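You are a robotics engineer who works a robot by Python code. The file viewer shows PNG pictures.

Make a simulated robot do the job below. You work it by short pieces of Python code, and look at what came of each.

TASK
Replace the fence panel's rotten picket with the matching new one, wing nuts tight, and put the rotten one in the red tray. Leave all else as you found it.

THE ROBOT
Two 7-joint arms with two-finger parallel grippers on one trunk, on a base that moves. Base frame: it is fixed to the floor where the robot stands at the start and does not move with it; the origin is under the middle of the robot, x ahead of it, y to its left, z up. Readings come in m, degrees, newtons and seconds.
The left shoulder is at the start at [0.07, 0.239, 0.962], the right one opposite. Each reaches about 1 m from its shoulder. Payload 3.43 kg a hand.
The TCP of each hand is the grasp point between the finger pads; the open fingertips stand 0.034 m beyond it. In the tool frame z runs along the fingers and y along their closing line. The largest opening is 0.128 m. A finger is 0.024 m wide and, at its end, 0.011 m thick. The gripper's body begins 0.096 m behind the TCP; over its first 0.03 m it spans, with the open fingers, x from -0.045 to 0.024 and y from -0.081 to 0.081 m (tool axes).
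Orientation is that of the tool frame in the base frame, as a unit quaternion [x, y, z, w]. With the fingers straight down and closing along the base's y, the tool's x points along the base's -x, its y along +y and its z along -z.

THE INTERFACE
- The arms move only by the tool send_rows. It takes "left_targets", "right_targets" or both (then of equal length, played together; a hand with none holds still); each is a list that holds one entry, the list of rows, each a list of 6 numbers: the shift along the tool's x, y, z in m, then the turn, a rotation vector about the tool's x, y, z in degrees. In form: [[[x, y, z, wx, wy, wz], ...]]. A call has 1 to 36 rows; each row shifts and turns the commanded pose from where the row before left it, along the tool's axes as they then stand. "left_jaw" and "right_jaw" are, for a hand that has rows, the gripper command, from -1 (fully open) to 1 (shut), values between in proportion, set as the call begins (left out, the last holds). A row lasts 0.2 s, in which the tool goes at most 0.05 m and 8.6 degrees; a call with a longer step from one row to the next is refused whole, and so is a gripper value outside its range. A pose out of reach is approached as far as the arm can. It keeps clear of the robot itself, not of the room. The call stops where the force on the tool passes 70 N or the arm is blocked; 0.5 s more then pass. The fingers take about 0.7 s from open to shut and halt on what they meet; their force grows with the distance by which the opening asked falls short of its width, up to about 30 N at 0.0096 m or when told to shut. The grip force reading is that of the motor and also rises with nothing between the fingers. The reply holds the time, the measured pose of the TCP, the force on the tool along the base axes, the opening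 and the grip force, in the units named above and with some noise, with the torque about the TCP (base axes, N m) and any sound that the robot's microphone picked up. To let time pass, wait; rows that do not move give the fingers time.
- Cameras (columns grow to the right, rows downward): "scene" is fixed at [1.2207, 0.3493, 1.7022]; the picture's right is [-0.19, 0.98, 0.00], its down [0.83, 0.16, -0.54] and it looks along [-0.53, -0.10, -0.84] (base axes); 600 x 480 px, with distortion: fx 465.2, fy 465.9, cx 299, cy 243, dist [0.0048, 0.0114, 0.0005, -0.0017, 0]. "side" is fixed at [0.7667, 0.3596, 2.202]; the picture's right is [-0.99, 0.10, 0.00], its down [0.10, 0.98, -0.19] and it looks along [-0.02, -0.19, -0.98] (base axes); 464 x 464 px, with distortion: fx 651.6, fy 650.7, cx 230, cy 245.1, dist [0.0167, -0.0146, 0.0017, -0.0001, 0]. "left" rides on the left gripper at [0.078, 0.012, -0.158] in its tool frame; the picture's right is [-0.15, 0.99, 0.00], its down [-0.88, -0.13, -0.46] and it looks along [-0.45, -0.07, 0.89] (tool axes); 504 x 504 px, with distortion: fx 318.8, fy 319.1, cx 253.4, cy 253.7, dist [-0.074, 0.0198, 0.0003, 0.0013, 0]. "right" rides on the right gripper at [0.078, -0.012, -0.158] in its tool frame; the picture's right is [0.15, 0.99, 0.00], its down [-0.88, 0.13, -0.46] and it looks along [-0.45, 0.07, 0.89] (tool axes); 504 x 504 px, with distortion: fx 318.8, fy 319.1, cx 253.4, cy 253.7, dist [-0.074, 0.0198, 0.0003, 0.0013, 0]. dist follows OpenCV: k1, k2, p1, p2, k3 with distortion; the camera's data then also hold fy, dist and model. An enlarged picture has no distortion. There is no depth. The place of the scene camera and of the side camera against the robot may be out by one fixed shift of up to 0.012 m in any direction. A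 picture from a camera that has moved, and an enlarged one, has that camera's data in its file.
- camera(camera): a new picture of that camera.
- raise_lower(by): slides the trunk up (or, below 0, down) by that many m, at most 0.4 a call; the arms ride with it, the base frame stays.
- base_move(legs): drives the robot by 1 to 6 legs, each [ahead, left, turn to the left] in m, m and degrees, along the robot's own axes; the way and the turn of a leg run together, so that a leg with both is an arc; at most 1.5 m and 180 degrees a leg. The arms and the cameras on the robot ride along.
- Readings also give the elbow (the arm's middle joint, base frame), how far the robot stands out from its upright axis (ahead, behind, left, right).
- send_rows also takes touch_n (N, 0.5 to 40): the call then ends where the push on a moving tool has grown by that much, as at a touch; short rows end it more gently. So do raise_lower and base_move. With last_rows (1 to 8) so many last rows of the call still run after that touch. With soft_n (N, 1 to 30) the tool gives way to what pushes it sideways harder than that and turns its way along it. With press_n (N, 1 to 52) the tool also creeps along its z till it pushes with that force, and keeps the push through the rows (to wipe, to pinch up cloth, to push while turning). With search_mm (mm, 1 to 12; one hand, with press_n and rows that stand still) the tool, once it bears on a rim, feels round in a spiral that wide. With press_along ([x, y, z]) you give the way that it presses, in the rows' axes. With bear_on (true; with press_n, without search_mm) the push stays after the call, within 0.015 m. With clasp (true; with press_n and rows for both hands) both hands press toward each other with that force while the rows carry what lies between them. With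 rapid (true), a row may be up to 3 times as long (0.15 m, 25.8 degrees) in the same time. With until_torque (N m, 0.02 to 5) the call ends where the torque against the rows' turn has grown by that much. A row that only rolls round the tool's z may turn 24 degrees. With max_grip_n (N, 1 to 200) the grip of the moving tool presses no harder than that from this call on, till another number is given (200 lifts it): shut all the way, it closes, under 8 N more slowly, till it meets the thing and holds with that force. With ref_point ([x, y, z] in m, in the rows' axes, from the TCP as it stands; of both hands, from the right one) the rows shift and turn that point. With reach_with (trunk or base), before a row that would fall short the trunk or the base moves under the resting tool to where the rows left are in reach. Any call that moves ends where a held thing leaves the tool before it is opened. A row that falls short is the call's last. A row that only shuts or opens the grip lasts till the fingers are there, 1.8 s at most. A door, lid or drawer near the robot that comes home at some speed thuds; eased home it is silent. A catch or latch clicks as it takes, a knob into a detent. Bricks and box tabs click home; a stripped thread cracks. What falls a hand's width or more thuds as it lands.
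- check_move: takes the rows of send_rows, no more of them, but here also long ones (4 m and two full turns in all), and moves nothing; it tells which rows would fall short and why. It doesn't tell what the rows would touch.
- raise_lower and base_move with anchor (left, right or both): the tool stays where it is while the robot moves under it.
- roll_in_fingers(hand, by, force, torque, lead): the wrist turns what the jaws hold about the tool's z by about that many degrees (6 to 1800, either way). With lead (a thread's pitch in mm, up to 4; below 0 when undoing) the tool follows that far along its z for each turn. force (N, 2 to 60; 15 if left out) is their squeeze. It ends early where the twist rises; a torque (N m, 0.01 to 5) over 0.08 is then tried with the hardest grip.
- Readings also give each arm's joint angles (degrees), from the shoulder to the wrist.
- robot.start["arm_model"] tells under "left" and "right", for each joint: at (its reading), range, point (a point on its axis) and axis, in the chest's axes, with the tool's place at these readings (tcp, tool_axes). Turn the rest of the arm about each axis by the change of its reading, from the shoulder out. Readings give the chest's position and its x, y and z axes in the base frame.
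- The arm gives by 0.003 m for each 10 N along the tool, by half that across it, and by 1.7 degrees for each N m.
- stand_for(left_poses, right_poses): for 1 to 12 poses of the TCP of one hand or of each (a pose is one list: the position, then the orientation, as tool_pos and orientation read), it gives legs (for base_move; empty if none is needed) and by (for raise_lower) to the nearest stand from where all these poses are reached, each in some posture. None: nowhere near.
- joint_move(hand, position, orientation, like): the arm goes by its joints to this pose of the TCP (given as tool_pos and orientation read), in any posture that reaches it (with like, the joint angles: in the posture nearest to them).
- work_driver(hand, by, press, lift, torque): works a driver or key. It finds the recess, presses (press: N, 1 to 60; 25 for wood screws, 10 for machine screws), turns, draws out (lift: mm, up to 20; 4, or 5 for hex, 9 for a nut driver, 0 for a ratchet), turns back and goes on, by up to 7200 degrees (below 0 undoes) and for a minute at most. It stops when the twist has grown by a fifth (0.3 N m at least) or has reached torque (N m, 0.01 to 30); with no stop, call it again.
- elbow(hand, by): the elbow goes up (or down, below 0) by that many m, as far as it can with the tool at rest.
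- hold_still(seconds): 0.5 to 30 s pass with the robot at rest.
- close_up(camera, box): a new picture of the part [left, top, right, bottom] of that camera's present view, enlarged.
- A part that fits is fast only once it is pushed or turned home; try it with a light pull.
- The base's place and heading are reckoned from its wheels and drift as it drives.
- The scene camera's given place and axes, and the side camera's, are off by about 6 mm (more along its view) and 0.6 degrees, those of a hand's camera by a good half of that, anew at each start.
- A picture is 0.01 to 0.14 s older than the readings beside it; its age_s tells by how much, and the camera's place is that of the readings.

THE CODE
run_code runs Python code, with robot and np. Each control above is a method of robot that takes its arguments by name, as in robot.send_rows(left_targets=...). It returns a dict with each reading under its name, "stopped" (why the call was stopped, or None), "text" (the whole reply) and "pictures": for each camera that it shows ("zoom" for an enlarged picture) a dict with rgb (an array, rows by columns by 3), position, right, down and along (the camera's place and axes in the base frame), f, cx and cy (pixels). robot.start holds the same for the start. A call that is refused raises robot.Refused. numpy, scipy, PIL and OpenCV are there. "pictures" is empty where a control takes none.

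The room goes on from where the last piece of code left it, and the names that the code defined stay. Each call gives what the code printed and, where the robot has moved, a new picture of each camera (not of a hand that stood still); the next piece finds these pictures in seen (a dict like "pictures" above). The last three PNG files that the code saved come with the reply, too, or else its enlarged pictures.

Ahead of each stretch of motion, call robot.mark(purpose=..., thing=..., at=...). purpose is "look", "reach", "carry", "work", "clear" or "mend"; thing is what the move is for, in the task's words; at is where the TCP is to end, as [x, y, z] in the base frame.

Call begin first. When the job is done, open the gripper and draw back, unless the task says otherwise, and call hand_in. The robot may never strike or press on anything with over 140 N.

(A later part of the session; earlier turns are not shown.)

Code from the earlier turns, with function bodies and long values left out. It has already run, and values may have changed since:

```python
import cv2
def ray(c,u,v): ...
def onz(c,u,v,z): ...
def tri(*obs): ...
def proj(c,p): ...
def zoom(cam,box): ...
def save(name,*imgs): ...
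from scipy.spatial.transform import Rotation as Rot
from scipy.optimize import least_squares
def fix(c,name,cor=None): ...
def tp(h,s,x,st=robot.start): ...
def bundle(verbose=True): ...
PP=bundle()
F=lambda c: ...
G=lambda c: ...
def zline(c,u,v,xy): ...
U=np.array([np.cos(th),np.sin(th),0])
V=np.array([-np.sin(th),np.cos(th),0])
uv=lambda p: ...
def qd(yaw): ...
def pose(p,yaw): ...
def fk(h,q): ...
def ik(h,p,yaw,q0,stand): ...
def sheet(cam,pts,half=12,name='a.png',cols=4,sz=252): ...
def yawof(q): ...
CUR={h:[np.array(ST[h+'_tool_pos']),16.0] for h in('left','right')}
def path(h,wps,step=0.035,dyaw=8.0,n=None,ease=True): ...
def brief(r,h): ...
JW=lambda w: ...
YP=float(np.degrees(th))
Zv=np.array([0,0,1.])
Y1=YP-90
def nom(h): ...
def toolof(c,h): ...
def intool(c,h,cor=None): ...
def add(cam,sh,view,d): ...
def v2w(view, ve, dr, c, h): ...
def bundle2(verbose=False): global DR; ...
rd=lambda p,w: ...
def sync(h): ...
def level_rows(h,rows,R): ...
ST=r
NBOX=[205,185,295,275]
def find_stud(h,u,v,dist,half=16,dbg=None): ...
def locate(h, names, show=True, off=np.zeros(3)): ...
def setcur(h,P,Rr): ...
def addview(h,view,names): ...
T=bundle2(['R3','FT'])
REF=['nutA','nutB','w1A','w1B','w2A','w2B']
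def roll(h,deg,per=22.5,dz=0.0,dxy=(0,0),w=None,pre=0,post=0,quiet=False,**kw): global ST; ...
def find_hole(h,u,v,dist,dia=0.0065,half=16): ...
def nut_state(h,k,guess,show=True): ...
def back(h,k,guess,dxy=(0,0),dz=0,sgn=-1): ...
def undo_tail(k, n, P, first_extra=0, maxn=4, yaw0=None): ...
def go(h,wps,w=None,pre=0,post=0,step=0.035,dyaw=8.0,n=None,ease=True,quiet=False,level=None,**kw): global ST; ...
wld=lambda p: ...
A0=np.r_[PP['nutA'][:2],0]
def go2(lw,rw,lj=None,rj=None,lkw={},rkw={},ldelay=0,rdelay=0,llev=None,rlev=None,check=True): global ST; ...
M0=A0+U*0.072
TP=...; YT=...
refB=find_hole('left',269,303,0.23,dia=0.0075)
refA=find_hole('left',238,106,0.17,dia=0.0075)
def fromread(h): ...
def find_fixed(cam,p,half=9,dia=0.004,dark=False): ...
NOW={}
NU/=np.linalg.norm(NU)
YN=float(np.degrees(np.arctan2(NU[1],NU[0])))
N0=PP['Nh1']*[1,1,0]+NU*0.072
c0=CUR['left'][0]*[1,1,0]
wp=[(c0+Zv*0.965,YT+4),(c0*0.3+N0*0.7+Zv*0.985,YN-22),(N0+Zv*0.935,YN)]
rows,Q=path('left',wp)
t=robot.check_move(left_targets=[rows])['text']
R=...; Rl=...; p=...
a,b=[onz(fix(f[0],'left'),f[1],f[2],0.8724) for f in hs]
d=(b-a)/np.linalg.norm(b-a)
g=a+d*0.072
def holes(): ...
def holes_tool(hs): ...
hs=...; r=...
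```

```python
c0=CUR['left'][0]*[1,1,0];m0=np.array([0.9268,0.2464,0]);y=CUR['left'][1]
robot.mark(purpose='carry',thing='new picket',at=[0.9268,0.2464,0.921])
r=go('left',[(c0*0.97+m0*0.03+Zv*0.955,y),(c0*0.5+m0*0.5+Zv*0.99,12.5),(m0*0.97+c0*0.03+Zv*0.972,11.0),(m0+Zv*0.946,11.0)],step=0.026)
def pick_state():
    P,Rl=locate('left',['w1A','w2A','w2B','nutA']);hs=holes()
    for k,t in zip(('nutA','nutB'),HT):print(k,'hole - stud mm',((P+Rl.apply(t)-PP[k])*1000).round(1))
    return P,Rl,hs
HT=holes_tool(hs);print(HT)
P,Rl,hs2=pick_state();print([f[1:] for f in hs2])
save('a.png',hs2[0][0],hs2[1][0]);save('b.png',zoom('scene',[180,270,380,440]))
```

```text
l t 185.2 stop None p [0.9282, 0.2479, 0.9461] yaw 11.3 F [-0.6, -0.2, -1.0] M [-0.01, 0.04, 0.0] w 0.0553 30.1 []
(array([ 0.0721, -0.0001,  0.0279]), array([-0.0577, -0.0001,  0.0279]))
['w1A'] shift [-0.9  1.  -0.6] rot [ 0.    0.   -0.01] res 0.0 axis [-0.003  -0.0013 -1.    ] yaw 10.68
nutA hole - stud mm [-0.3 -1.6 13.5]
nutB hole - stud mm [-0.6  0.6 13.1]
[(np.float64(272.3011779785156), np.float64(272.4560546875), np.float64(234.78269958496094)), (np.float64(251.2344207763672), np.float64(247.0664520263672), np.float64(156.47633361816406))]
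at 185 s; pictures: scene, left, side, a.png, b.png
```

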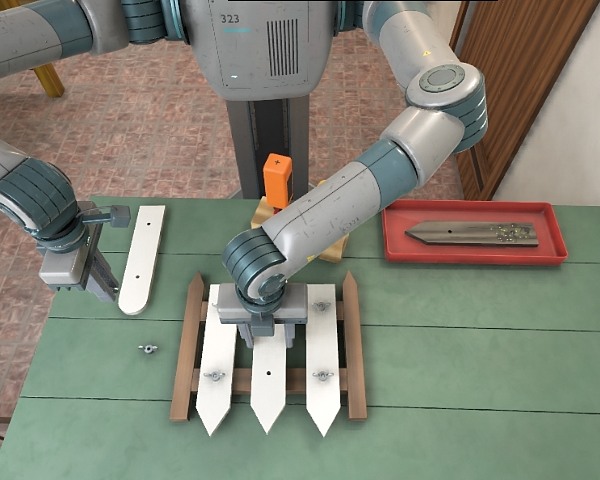

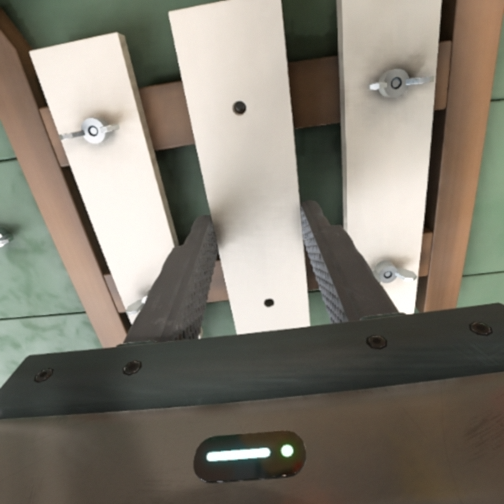

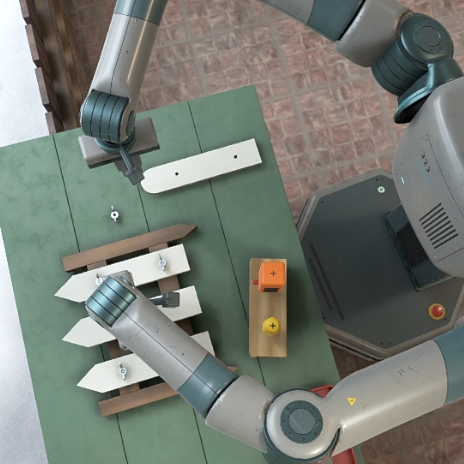

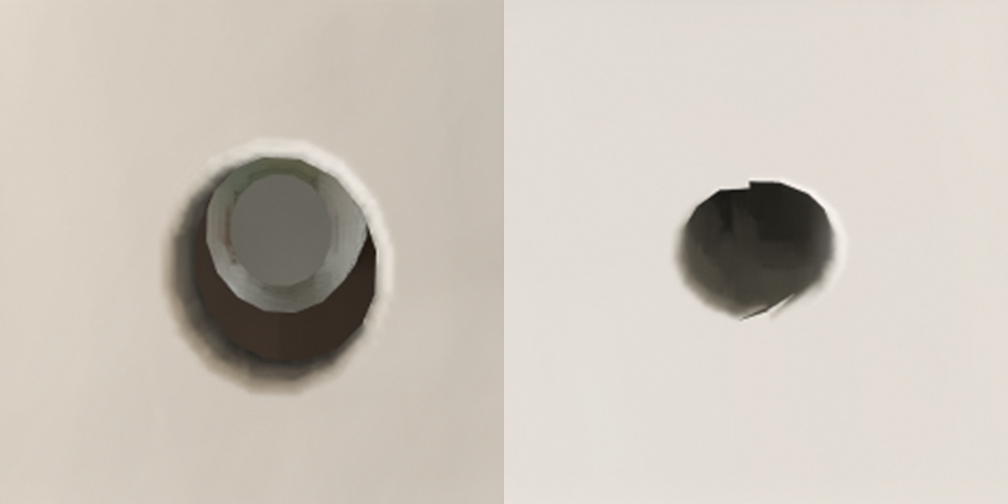

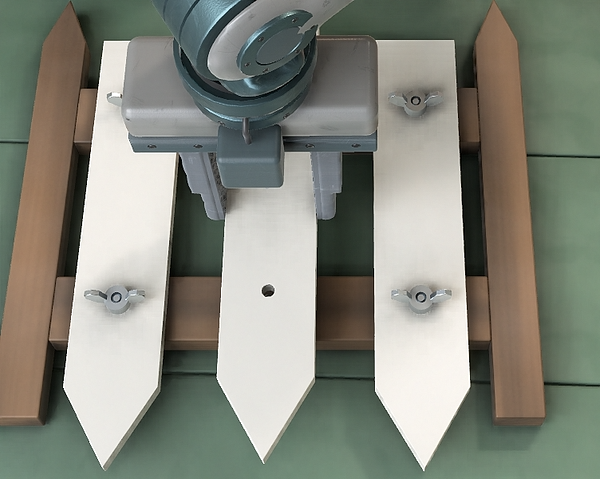

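```python
PAN=[Rot.from_euler('z',0.98,degrees=True),np.array([-0.0001,-0.0018,0])] # panel's move about stud A
def topanel(p):return PAN[0].inv().apply(p-PP['nutA']-PAN[1])+PP['nutA']
def frompanel(p):return PAN[0].apply(p-PP['nutA'])+PP['nutA']+PAN[1]
def locate(h,names,show=True,extra=[]):
    c=robot.camera(camera=h)['pictures'][h];p,R=toolof(c,h);pw=topanel(wld(p));RW=PAN[0].inv()*Rot.from_matrix(T['R2'][0])*R
    ct=intool(c,h);ob=[(k,intool(z,h),u,v) for k,z,u,v in extra]
    for k in names:
        q=RW.inv().apply(PP[k]-pw);u,v=proj(ct,q)
        if not(3<u<501 and 3<v<501):continue
        f=find_stud(h,u,v,(q-ct['position'])@ct['along'])
        if f and np.linalg.norm(proj(intool(f[0],h),q)-f[1:])*0.2/f[0]['f']<0.007:ob.append((k,intool(f[0],h),f[1],f[2]))
    def res(x):
        Rr=Rot.from_rotvec(x[3:])*RW;r=[]
        for k,z,u,v in ob:r+=list((proj(z,Rr.inv().apply(PP[k]-pw-x[:3]))-[u,v])*0.2/z['f']/0.00015)
        return np.r_[r,x[:3]/[.003,.003,.0015],x[3:]/[0.002,0.002,0.008]]
    o=least_squares(res,np.zeros(6),x_scale=0.001,loss='soft_l1',f_scale=2);x=o.x
    P,Rr=pw+x[:3],Rot.from_rotvec(x[3:])*RW;locate.n=len(ob)
    if show:print([k for k,*_ in ob],'shift',(x[:3]*1000).round(1),'rot',np.degrees(x[3:]).round(2),'res',np.abs(o.fun[:-6]).max().round(1) if ob else None,'axis',Rr.apply([0,0,1]),'yaw %.2f'%yawof(Rr.as_quat()))
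    return P,Rr
P,Rl=locate('left',['w1A','w2A','w2B'],extra=[('nutA',hs2[0][0],281,229)])
for k,t in zip(('nutA','nutB'),HT):print(k,'hole - stud mm',((P+Rl.apply(t)-PP[k])*1000).round(1))
za=zoom('left',[380,67,412,99]);zb=zoom('left',[371,258,403,290]);save('a.png',za,zb)
f=find_fixed('scene',frompanel(PP['nutB'])+[0,0,0.015],dia=0.0076,dark=True)
if f[1] is not None:print([((topanel(onz(*f,z))-PP['nutB'])*1000).round(1) for z in(0.916,0.918)])
```

```text
['nutA', 'w1A', 'w2A'] shift [0.1 1.4 3.1] rot [-0.01  0.01  0.02] res 0.4 axis [-0.0033 -0.0016 -1.    ] yaw 9.74
nutA hole - stud mm [ 0.8  0.5 17.3]
nutB hole - stud mm [ 0.8  0.6 16.8]
[array([ 0.3, -0. , 13.4]), array([ 0.9,  0.2, 15.4])]
at 185 s; pictures: a.png
```

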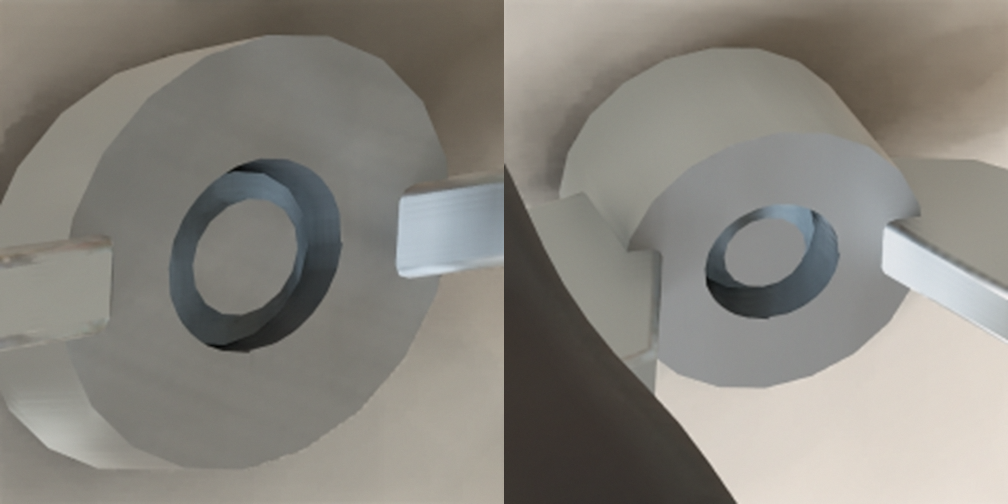

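```python
setcur('left',P,Rl);q=P+[-0.0009,-0.0004,0]
r=go('left',[(q-Zv*0.003,YP+.05),(q-Zv*0.029,YP+.05)],step=0.003,ease=False,level=Rl,touch_n=5)
P,Rl=locate('left',REF)
for k,t in zip(('nutA','nutB'),HT):print(k,'hole - stud mm',((P+Rl.apply(t)-PP[k])*1000).round(1))
hs2=holes();save('a.png',hs2[0][0],hs2[1][0]);save('b.png',zoom('scene',[180,270,380,440]))
```

```text
l t 187.9 stop stopped in row 10 (left hand): the force on the tool changed by as much as was asked; the commanded pose now lies on the row's line, as far along as the tool got p [0.9278, 0.2449, 0.9221] yaw 10.8 F [0.6, -1.0, 0.3] M [0.01, -0.08, -0.02] w 0.0553 30.3 []
['nutB', 'w1A', 'w2A'] shift [0.2 1.9 1. ] rot [-0.06  0.   -0.05] res 1.1 axis [-0.0056 -0.0044 -1.    ] yaw 9.34
nutA hole - stud mm [ 0.4 -0.4 -7.5]
nutB hole - stud mm [ 0.6 -1.2 -8.4]
at 188 s; pictures: scene, left, side, a.png, b.png
```

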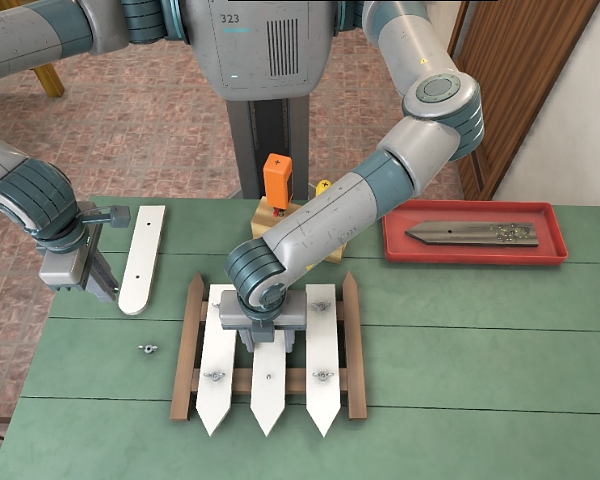

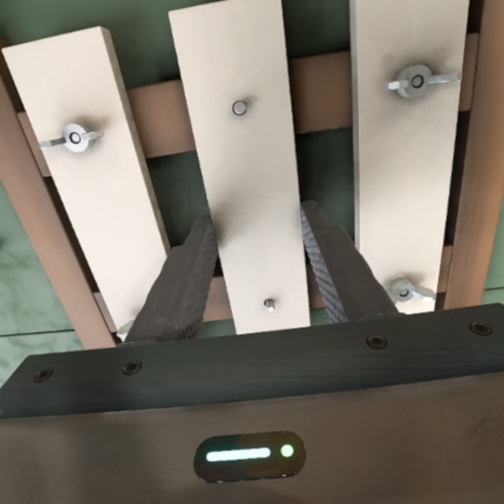

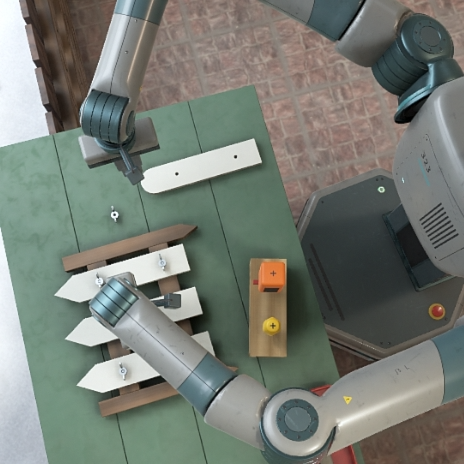

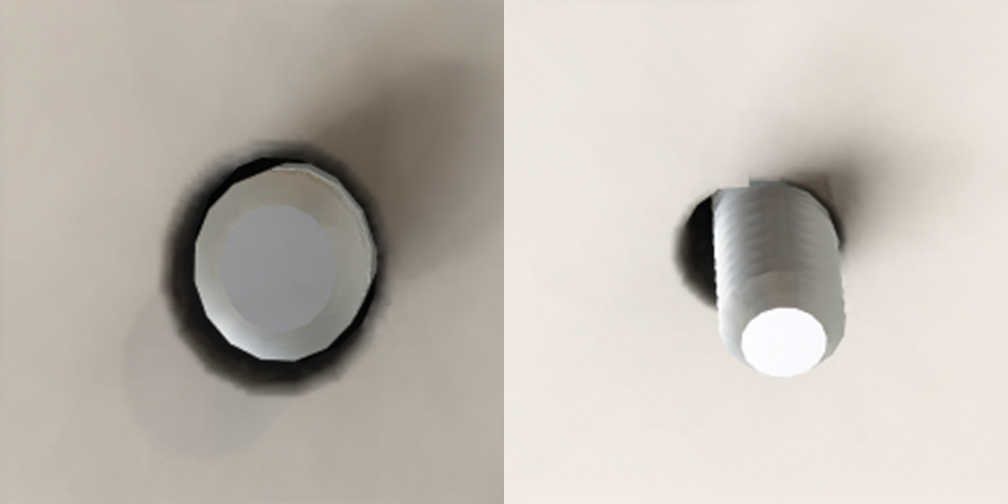

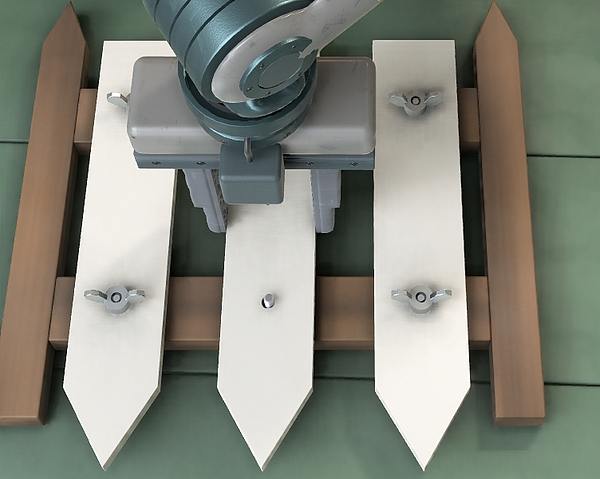

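```python
setcur('left',P,Rl)
LP=U*0.87+V*0.41+Zv*1.03
robot.mark(purpose='clear',thing='new picket',at=list(rd(LP,'R2')))
r=go('left',[],w=0.076,pre=1)
Rr=PAN[0].inv()*fromread('right');setcur('right',topanel(CUR['right'][0]),Rr)
robot.mark(purpose='carry',thing='near wing nut',at=list(rd(frompanel(A0)+Zv*0.937,'R2')))
r=go2([(M0+V*0.002+Zv*0.975,YP),(M0+V*0.1+Zv*1.025,YP),(LP,YP)],[(A0-V*0.03+Zv*0.975,Y1+4),(A0+Zv*0.944,Y1+5)],rdelay=5,rlev=Rr,rkw=dict(step=0.028))
P,Rr=locate('right',['nutB','w2A','w2B']);print((P-PP['nutA'])*1000)
fh=find_hole('right',247,230,0.2);print(fh[1:])
if fh[1] is not None:print(onz(intool(fh[0],'right'),fh[1],fh[2],0.0285))
save('a.png',fh[0],zoom('right',NBOX))
```

```text
l t 188.7 stop None p [0.9271, 0.2469, 0.9218] yaw 10.8 F [0.4, 0.6, -0.2] M [0.0, -0.01, 0.02] w 0.0761 0.1 []
16 every row is in reach
l t 193.2 stop None p [0.7775, 0.5472, 1.0308] yaw 11.1 F [-0.1, 0.1, -0.2] M [0.0, -0.03, -0.01] w 0.0761 0.0 []
r t 193.2 stop None p [0.8554, 0.2329, 0.9432] yaw -74.1 F [0.4, 0.2, -0.3] M [0.0, -0.04, 0.03] w 0.0141 30.0 []
['nutB', 'w2A', 'w2B'] shift [-0.1  0.4 -0.4] rot [0.01 0.01 0.18] res 0.2 axis [ 0.006   0.0013 -1.    ] yaw -75.39
[-0.9297 -0.0603 40.8353]
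(None, None, None)
at 193 s; pictures: scene, right, left, side, a.png
```

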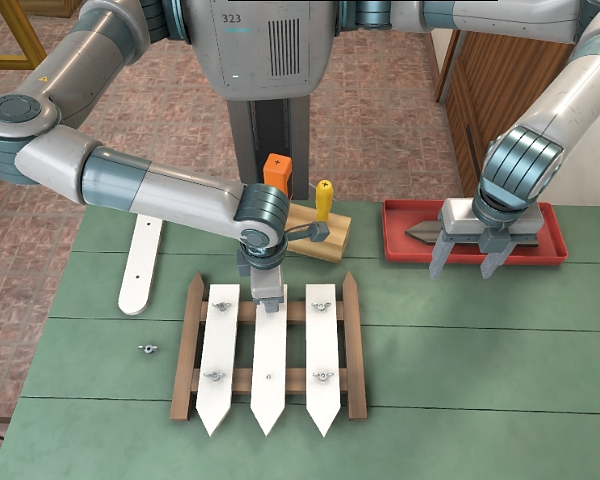

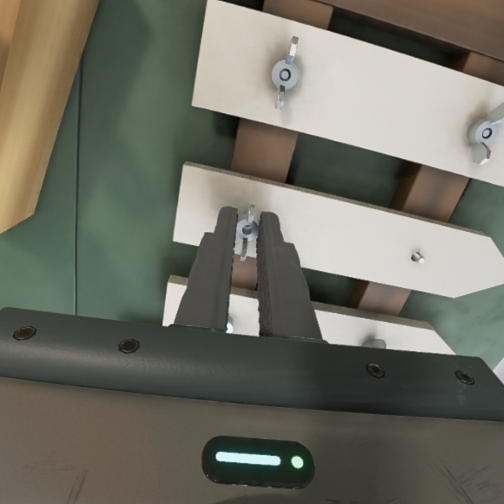

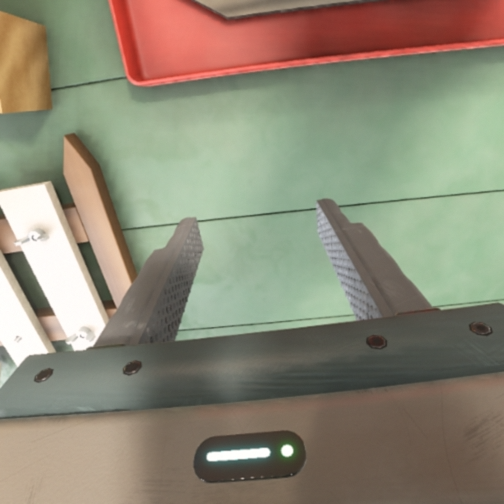

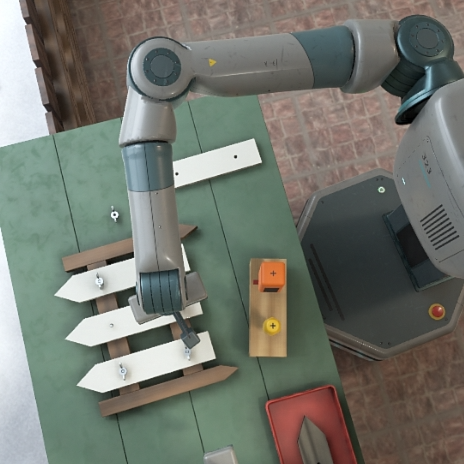

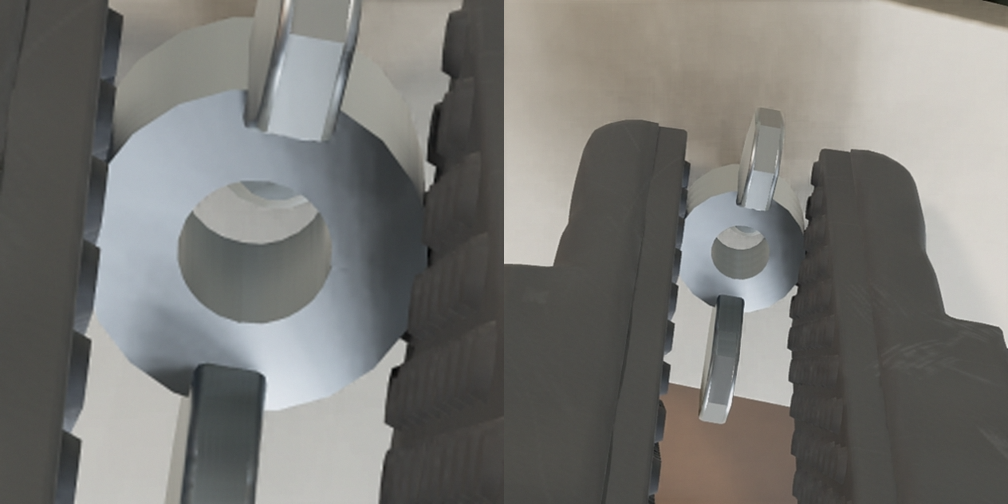

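```python
setcur('right',P,Rr);y=CUR['right'][1];t0=A0+[0,-0.0003,0]
r=go('right',[(t0+Zv*0.9422,y),(t0+Zv*0.9335,y)],step=0.0015,ease=False,level=Rr,touch_n=4)
P,Rr=locate('right',['nutB','w2A','w2B']);print((P-PP['nutA'])*1000)
save('a.png',zoom('right',[231,214,263,246]),zoom('right',NBOX))
```

```text
r t 195.3 stop stopped in row 7 (right hand): the force on the tool changed by as much as was asked; the commanded pose now lies on the row's line, as far along as the tool got p [0.8564, 0.2339, 0.9352] yaw -74.2 F [0.5, -0.5, 1.1] M [-0.04, -0.03, -0.04] w 0.0141 30.4 []
['w2A', 'w2B'] shift [ 0.9 -0.9 -0.9] rot [-0.01  0.01  0.34] res 0.1 axis [-0.004  -0.0036 -1.    ] yaw -75.26
[ 0.6234 -0.2433 33.8897]
at 195 s; pictures: scene, right, side, a.png
```

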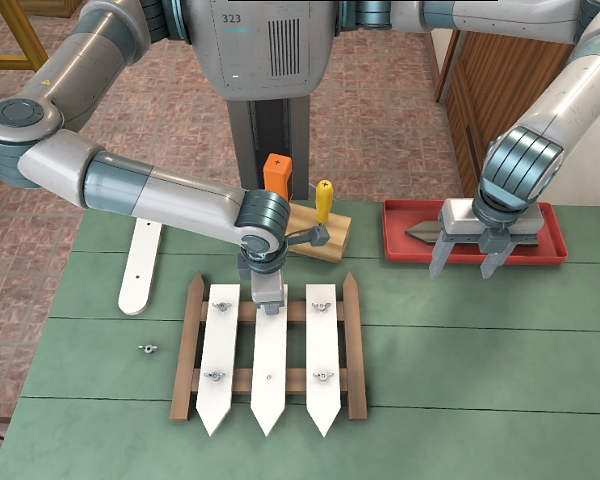

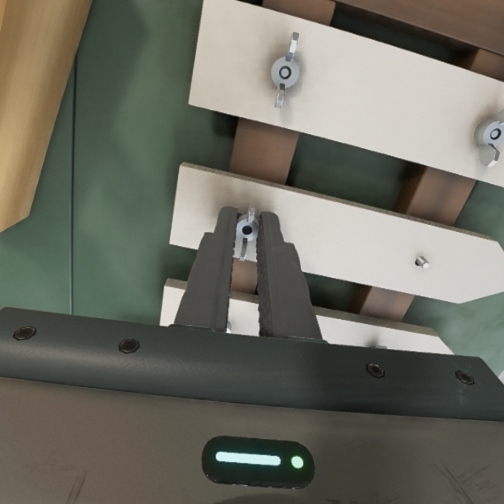

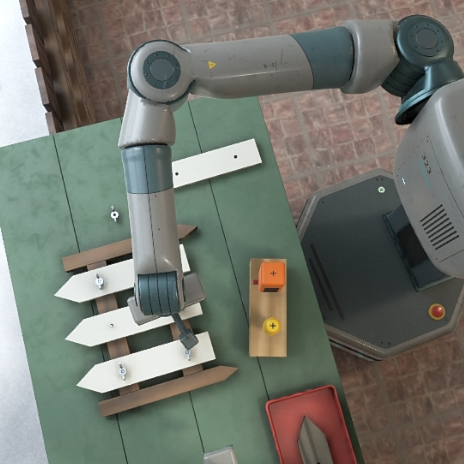

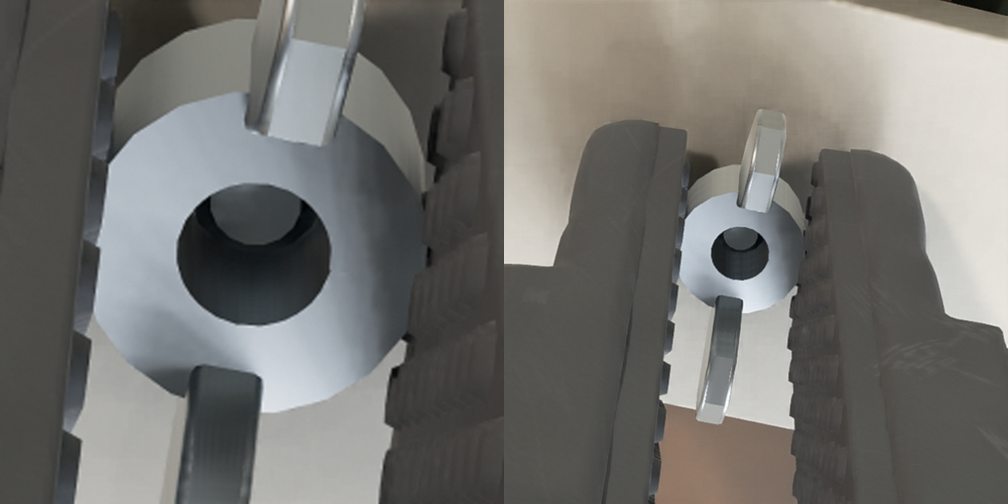

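```python
robot.mark(purpose='work',thing='near wing nut',at=list(rd(frompanel(A0)+Zv*0.931,'R2')))
setcur('right',P,Rr);YA=CUR['right'][1]
r=roll('right',-180,dz=-0.0015,until_torque=0.25)
P1,top,z=nut_state('right','nutA',0.9076);mA=1;Pc=P+[0,0,-0.0015];Pc[:2]=PP['nutA'][:2]+0.3*(P-PP['nutA'])[:2]
def screw(k,Pc,h,count,push=0.0):
    # h: hub top over the stud's tip, as expected
    for i in range(count):
        d=PP[k]+[0,0,max(0.0285,0.028+h)]-Pc;d[:2]*=0.35;d[2]*=0.8
        r=roll('right',180,w=0.046,pre=1,dxy=d[:2],dz=d[2],quiet=True);assert not r['stopped'],r['text']
        P0,top,z0=nut_state('right',k,PP[k][2]+h)
        assert np.abs((P0-PP[k])[:2]).max()<0.0027
        r=roll('right',-180,w=0,pre=1,dz=-0.0005-push,until_torque=0.22);Pc=P0-[0,0,0.0005+push];h-=0.0005
        if r['stopped']:break
    save('a.png',z0,zoom('right',[231,214,263,246]),zoom('right',NBOX))
    return Pc,h
if not r['stopped']:Pc,hA=screw('nutA',Pc,0.005,3,push=0.0005)
```

```text
r t 197.4 stop None p [0.8566, 0.2332, 0.9362] yaw 106.0 F [-0.4, -3.9, 5.7] M [-0.05, -0.05, 0.03] w 0.0141 29.6 []
  tcp-stud mm [ 0.1  0.4 33.1] yaw 104.9 hub top over stud mm None
  tcp-stud mm [ 1.  -0.4 32.4] yaw -75.3 hub top over stud mm 6.1
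r t 203.6 stop None p [0.8572, 0.2326, 0.9332] yaw 106.1 F [-1.1, -0.2, -0.3] M [0.04, -0.03, 0.01] w 0.014 30.4 []
  tcp-stud mm [ 0.2  0.  32.8] yaw -75.1 hub top over stud mm 5.2
r t 208.8 stop None p [0.8587, 0.2336, 0.9342] yaw 105.8 F [-0.3, -3.4, 2.9] M [-0.05, -0.07, 0.01] w 0.0135 29.7 []
  tcp-stud mm [ 1.  -0.  32.7] yaw -75.2 hub top over stud mm None
r t 214.2 stop None p [0.8589, 0.2335, 0.9339] yaw 106.1 F [-0.9, -0.2, 2.7] M [0.0, -0.02, 0.03] w 0.0141 29.9 []
at 214 s; pictures: scene, right, side, a.png
```

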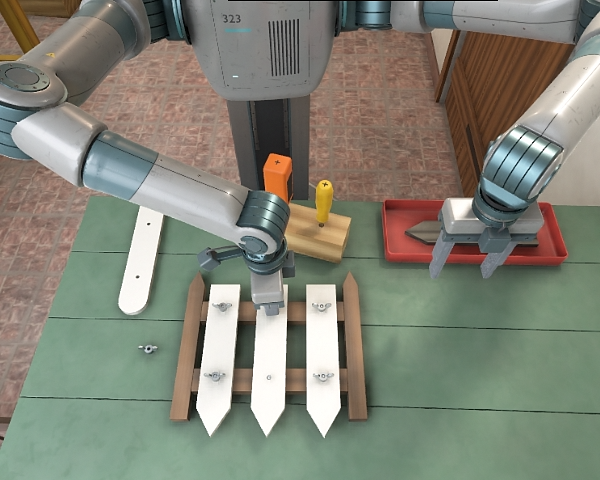

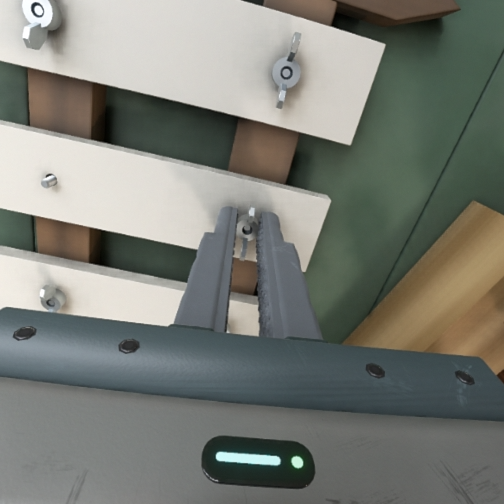

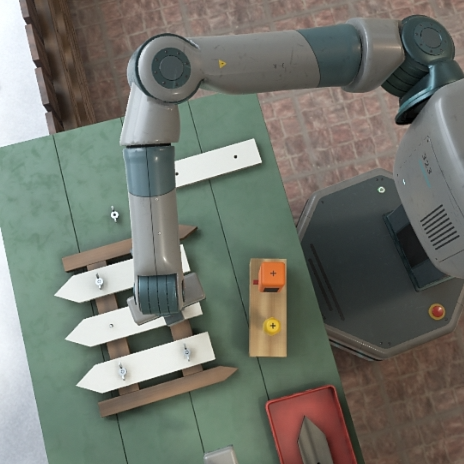

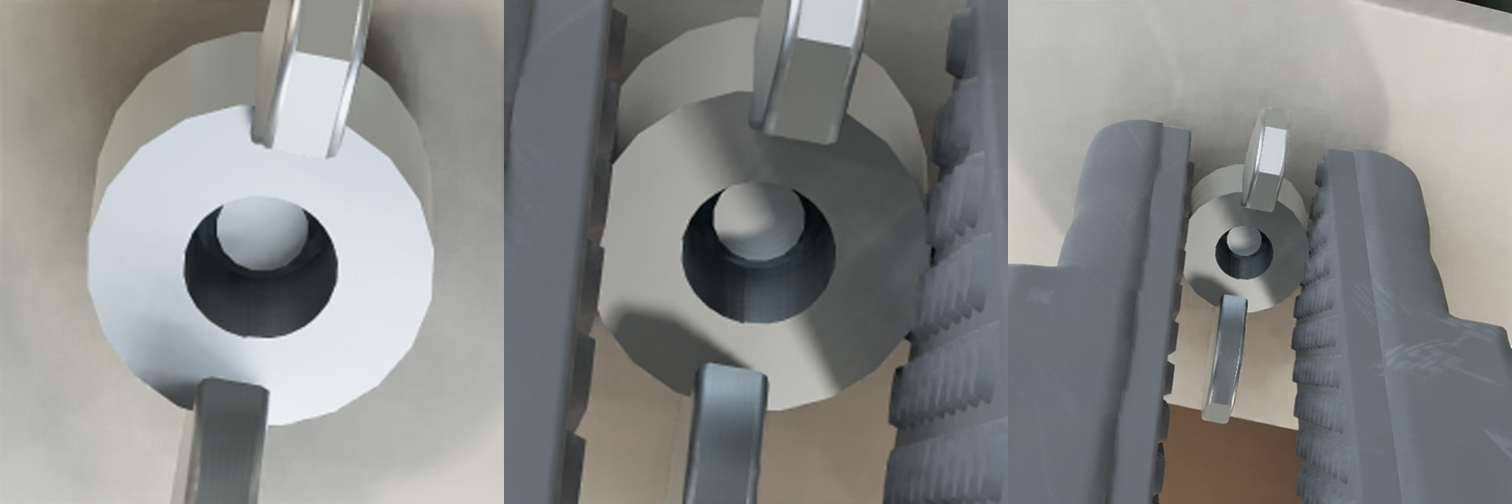

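```python
Pc,hA=screw('nutA',Pc,0.0035,5)
```

```text
tcp-stud mm [ 1.1 -1.1 30.8] yaw -75.1 hub top over stud mm None
r t 219.4 stop None p [0.8571, 0.235, 0.9321] yaw 106.3 F [-0.1, 2.2, -1.1] M [0.07, 0.02, 0.03] w 0.0136 30.4 []
  tcp-stud mm [-0.2 -0.2 30.3] yaw -75.2 hub top over stud mm None
r t 224.7 stop None p [0.8584, 0.2353, 0.9327] yaw 105.8 F [0.0, -3.3, 0.2] M [-0.04, -0.06, 0.05] w 0.0138 29.7 []
  tcp-stud mm [-0.2 -0.8 30.7] yaw -75.0 hub top over stud mm 3.4
r t 230.1 stop None p [0.8578, 0.2339, 0.9323] yaw 106.1 F [-0.5, -1.5, 0.3] M [0.02, -0.03, 0.01] w 0.0139 29.8 []
  tcp-stud mm [ 0.4 -0.6 30.5] yaw -75.0 hub top over stud mm 2.7
r t 235.4 stop None p [0.8577, 0.234, 0.9324] yaw 105.9 F [-0.3, -0.7, 4.0] M [0.06, -0.02, 0.0] w 0.0136 29.8 []
  tcp-stud mm [ 0.7  0.2 29.3] yaw -75.0 hub top over stud mm 2.2
r t 240.7 stop None p [0.8579, 0.2338, 0.931] yaw 105.9 F [1.3, -1.4, 3.6] M [-0.04, 0.0, 0.03] w 0.0135 30.0 []
at 241 s; pictures: scene, right, side, a.png
```

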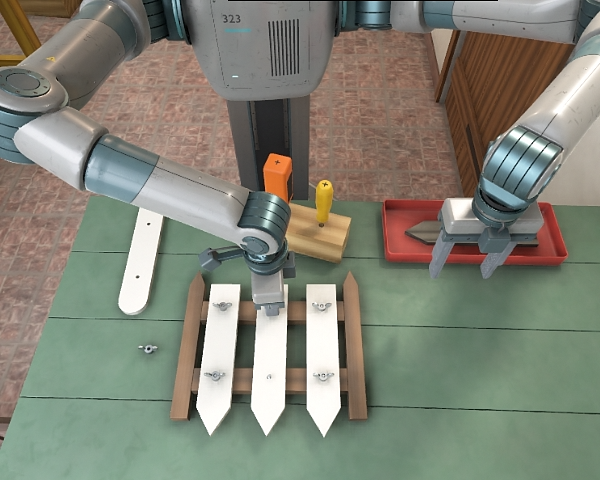

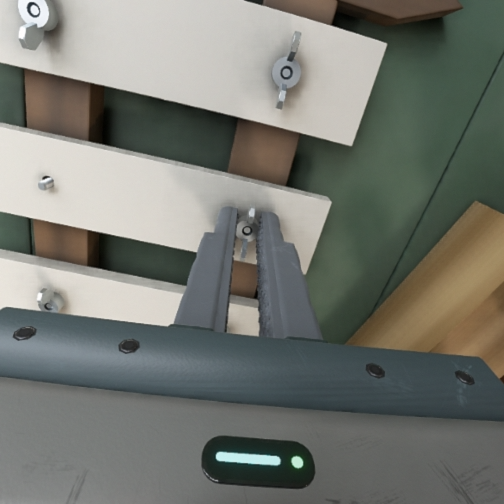

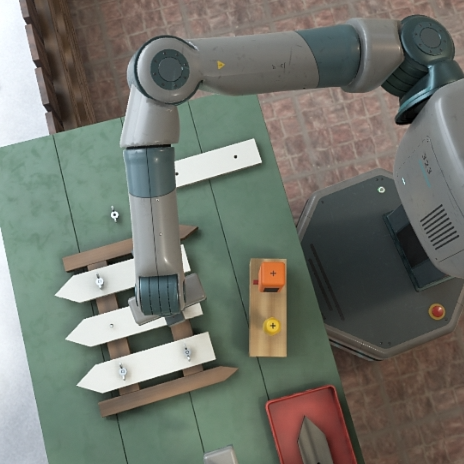

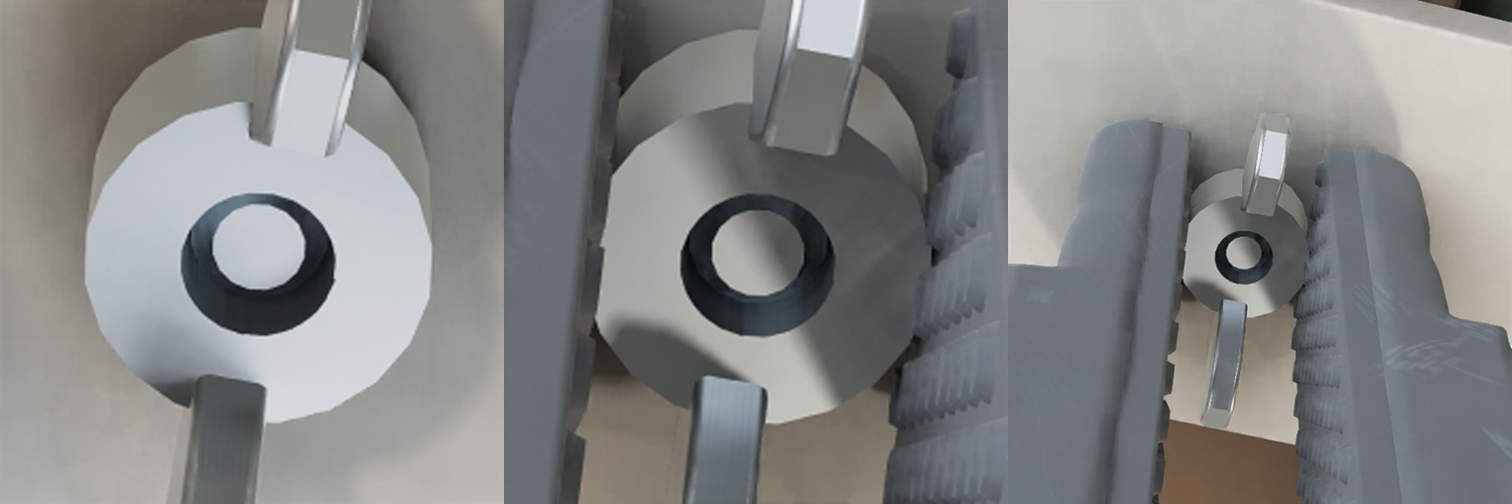

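```python
def final_stroke(k,Pc,steps,tq,backdeg=180):
    global ST
    d=PP[k]+[0,0,0.0288]-Pc;d[:2]*=0.35;d[2]*=0.8
    r=roll('right',backdeg,w=0.046,pre=1,dxy=d[:2],dz=d[2],quiet=True);assert not r['stopped'],r['text']
    P0,top,z0=nut_state('right',k,PP[k][2]+0.001);assert np.abs((P0-PP[k])[:2]).max()<0.0027
    rows=[[0.]*6]+[[0,0,0,0,0,float(s)] for s in steps]
    r=ST=robot.send_rows(right_targets=[rows],right_jaw=1,until_torque=tq);brief(r,'right')
    P,Rr=locate('right',REF);CUR['right'][1]-=sum(steps)/2;setcur('right',P,Rr)
    save('a.png',zoom('right',[231,214,263,246]),zoom('right',NBOX))
    return P0
Pc=final_stroke('nutA',Pc,[22.5]*3+[15,12]+[7]*13,0.35)
```

```text
tcp-stud mm [ 0.7 -0.  28. ] yaw -75.0 hub top over stud mm 1.6
r t 248.3 stop None p [0.8573, 0.2339, 0.9291] yaw 100.4 F [0.5, -1.6, 0.6] M [-0.04, -0.01, 0.15] w 0.0138 30.0 []
['nutA', 'w1A', 'w1B'] shift [ 0.1 -1.  -0.9] rot [0.02 0.04 0.48] res 0.6 axis [-0.0033 -0.0065 -1.    ] yaw 99.57
at 248 s; pictures: scene, right, side, a.png
```

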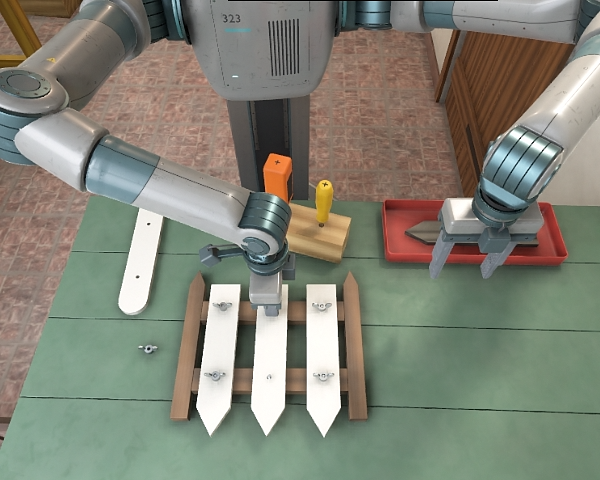

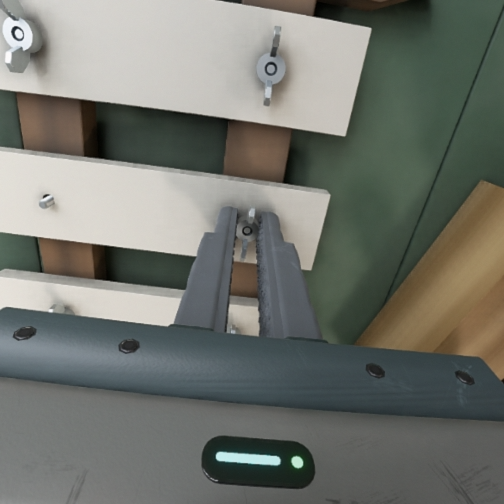

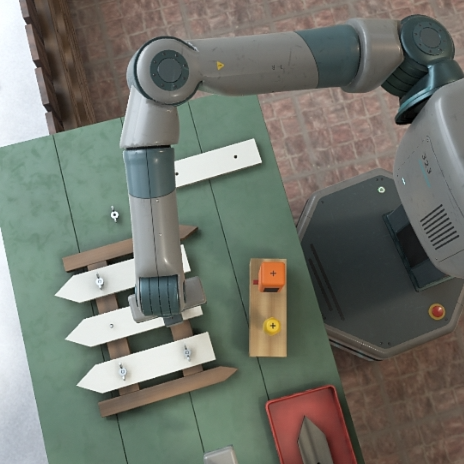

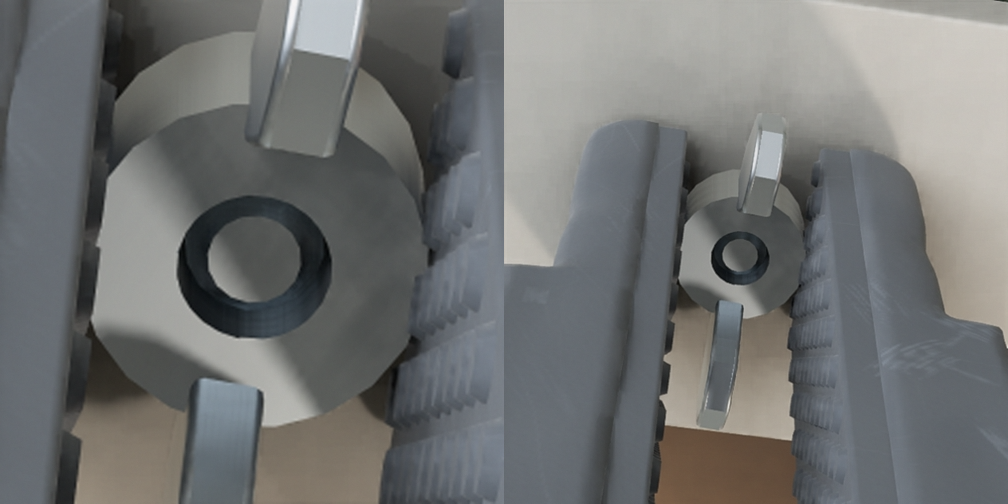

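```python
print(ST['right_joint angles'],[l for l in ST['text'].split('\n') if 'allow' in l])
print(robot.check_move(right_targets=[[[0,0,0,0,0,3.0]]*12])['text'])
```

```text
[105.3, 14.4, -113.1, 92.6, -75.3, 71.0, 168.2] ["right joints allow a turn about the tool's z of: [20.0, -340.0]"]
right hand would fall short: row 10 (row 10: joint 3, 7 at its end (1 is at the shoulder); short by 0.002 m and 4.0 degrees; another posture of the arm reaches the last pose; with reach_with the robot looks for a place from which the rows are in reach)
at 248 s; pictures: scene, side
```

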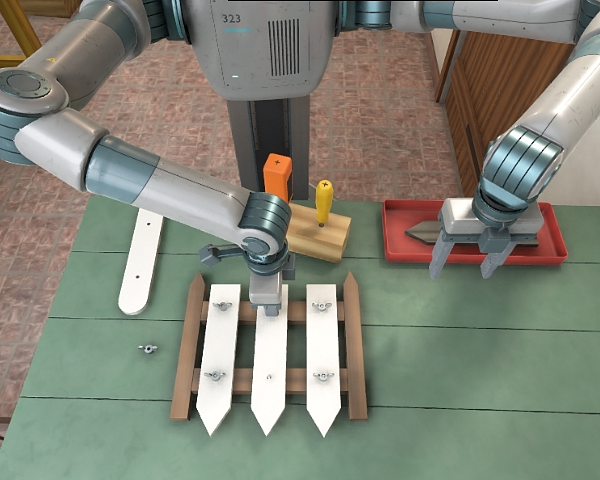

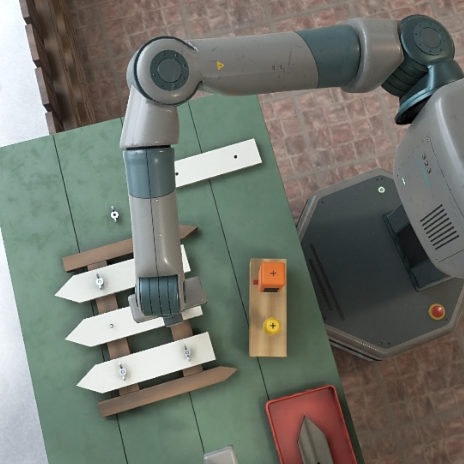

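```python
r=roll('right',-8,per=2,until_torque=0.3,post=2);print(r['right_joint angles'])
P,Rr=locate('right',REF)
save('a.png',zoom('right',[231,214,263,246]),zoom('right',NBOX))
```

```text
r t 249.6 stop None p [0.8567, 0.2354, 0.9299] yaw 92.8 F [-0.2, -0.4, 0.3] M [0.01, -0.12, 0.02] w 0.0138 30.6 []
[111.9, 11.0, -123.2, 92.5, -66.8, 62.3, 172.5]
['nutA', 'w1A'] shift [-1.8  0.2  0.8] rot [-0.    0.    0.44] res 0.2 axis [-0.0052 -0.0045 -1.    ] yaw 91.77
at 250 s; pictures: scene, right, side, a.png
```

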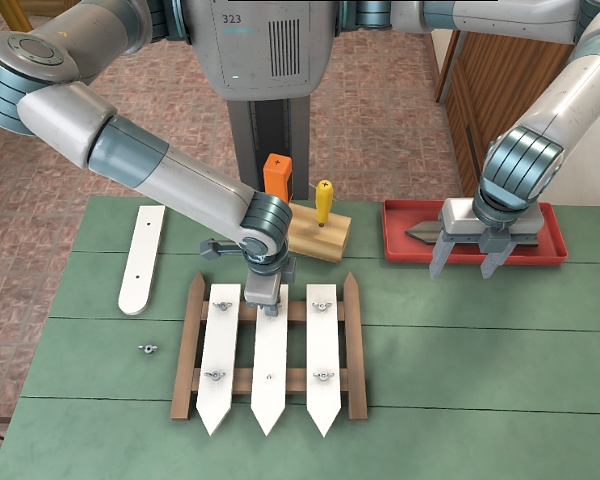

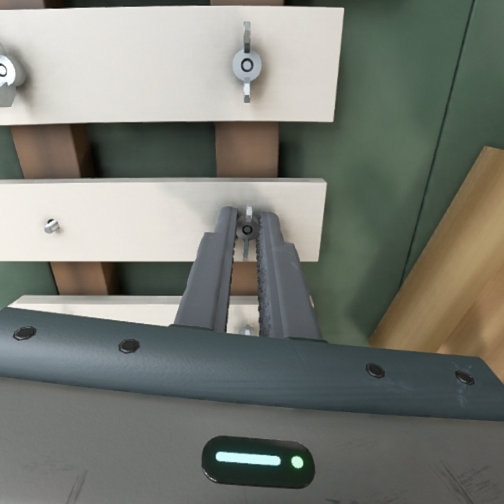

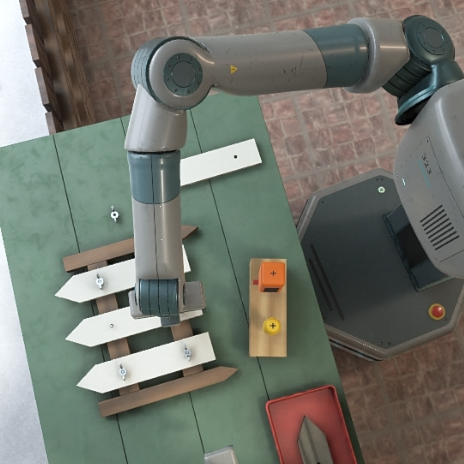

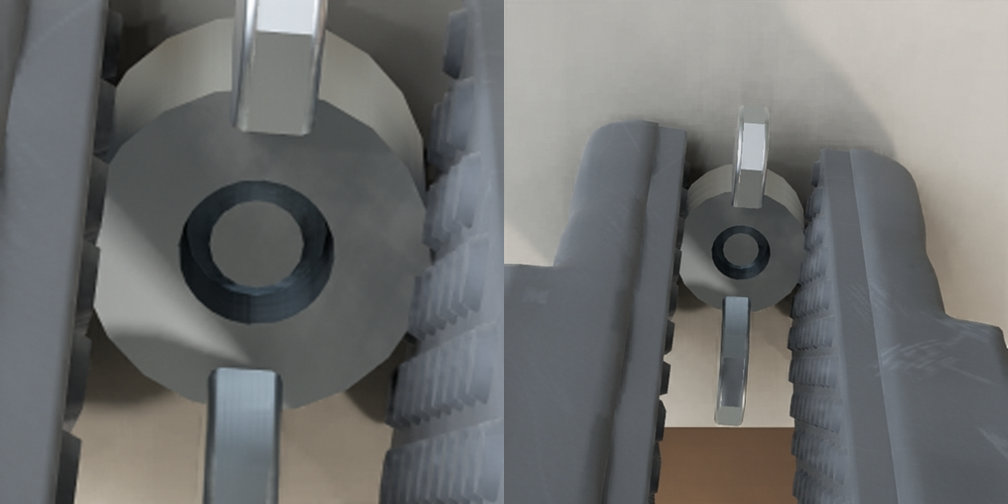

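```python
setcur('right',P,Rr);print((P-PP['nutA'])*1000)
r=roll('right',167,per=23.9,w=0.046,pre=1,dz=0.0295-(P-PP['nutA'])[2])
P0,top,z0=nut_state('right','nutA',0.9036);zo=zoom('right',NBOX)
assert np.abs((P0-PP['nutA'])[:2]).max()<0.002
r=roll('right',-18,per=2,w=0,pre=1,until_torque=0.45)
P,Rr=locate('right',REF)
save('a.png',zo,zoom('right',NBOX))
```

```text
[ 0.1217  0.9595 27.8209]
r t 252.1 stop None p [0.8565, 0.2348, 0.9313] yaw -100.5 F [0.0, -0.7, -0.3] M [0.04, 0.05, 0.01] w 0.0457 0.1 []
  tcp-stud mm [ 0.3 -0.  29.8] yaw -101.6 hub top over stud mm 1.0
r t 255.0 stop None p [0.8566, 0.2347, 0.9313] yaw -118.0 F [0.4, 0.3, 0.8] M [0.04, 0.04, 0.23] w 0.0132 30.3 []
['nutA', 'nutB', 'w1B', 'w2A'] shift [-0.7 -1.9 -0.4] rot [-0.07 -0.02  0.7 ] res 1.2 axis [-0.0035 -0.0052 -1.    ] yaw -118.84
at 255 s; pictures: scene, right, side, a.png
```

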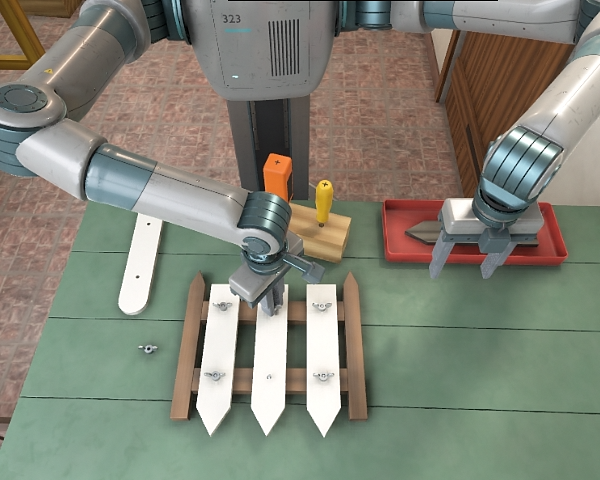

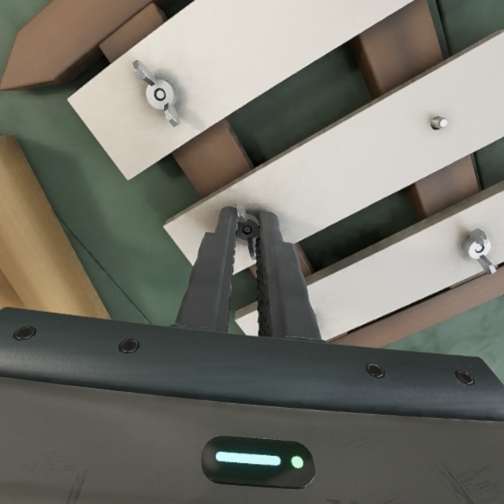

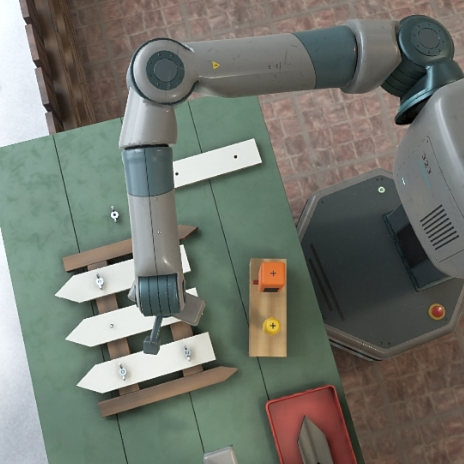

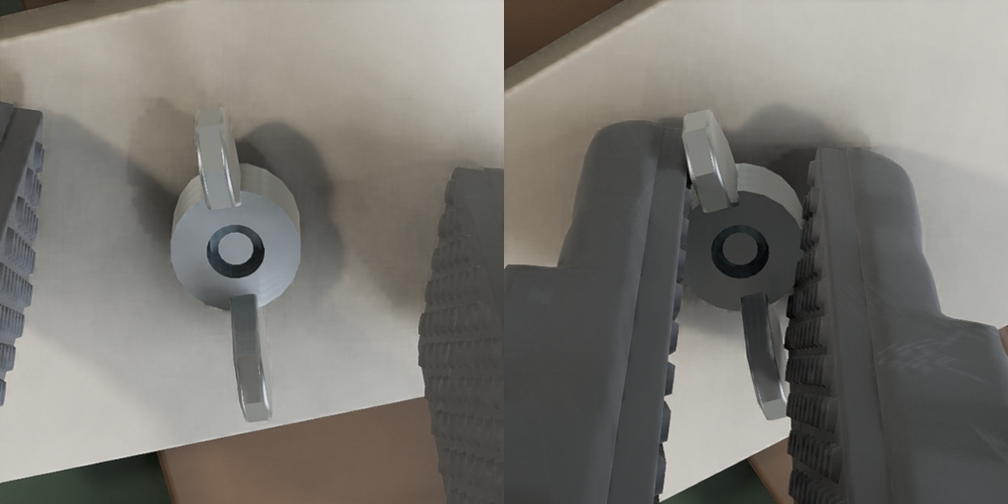

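```python
r=roll('right',-14,per=2,until_torque=0.25)
P,Rr=locate('right',REF)
save('a.png',zoom('right',NBOX))
```

```text
r t 257.2 stop None p [0.8566, 0.2348, 0.9313] yaw -131.8 F [-0.1, 0.3, 0.5] M [0.06, 0.0, 0.41] w 0.0133 30.2 []
['nutB', 'w1B', 'w2A'] shift [ 0.5 -0.6 -0.5] rot [-0.05 -0.03  0.75] res 1.1 axis [-0.0029 -0.0083 -1.    ] yaw -132.62
at 257 s; pictures: scene, right, side, a.png
```

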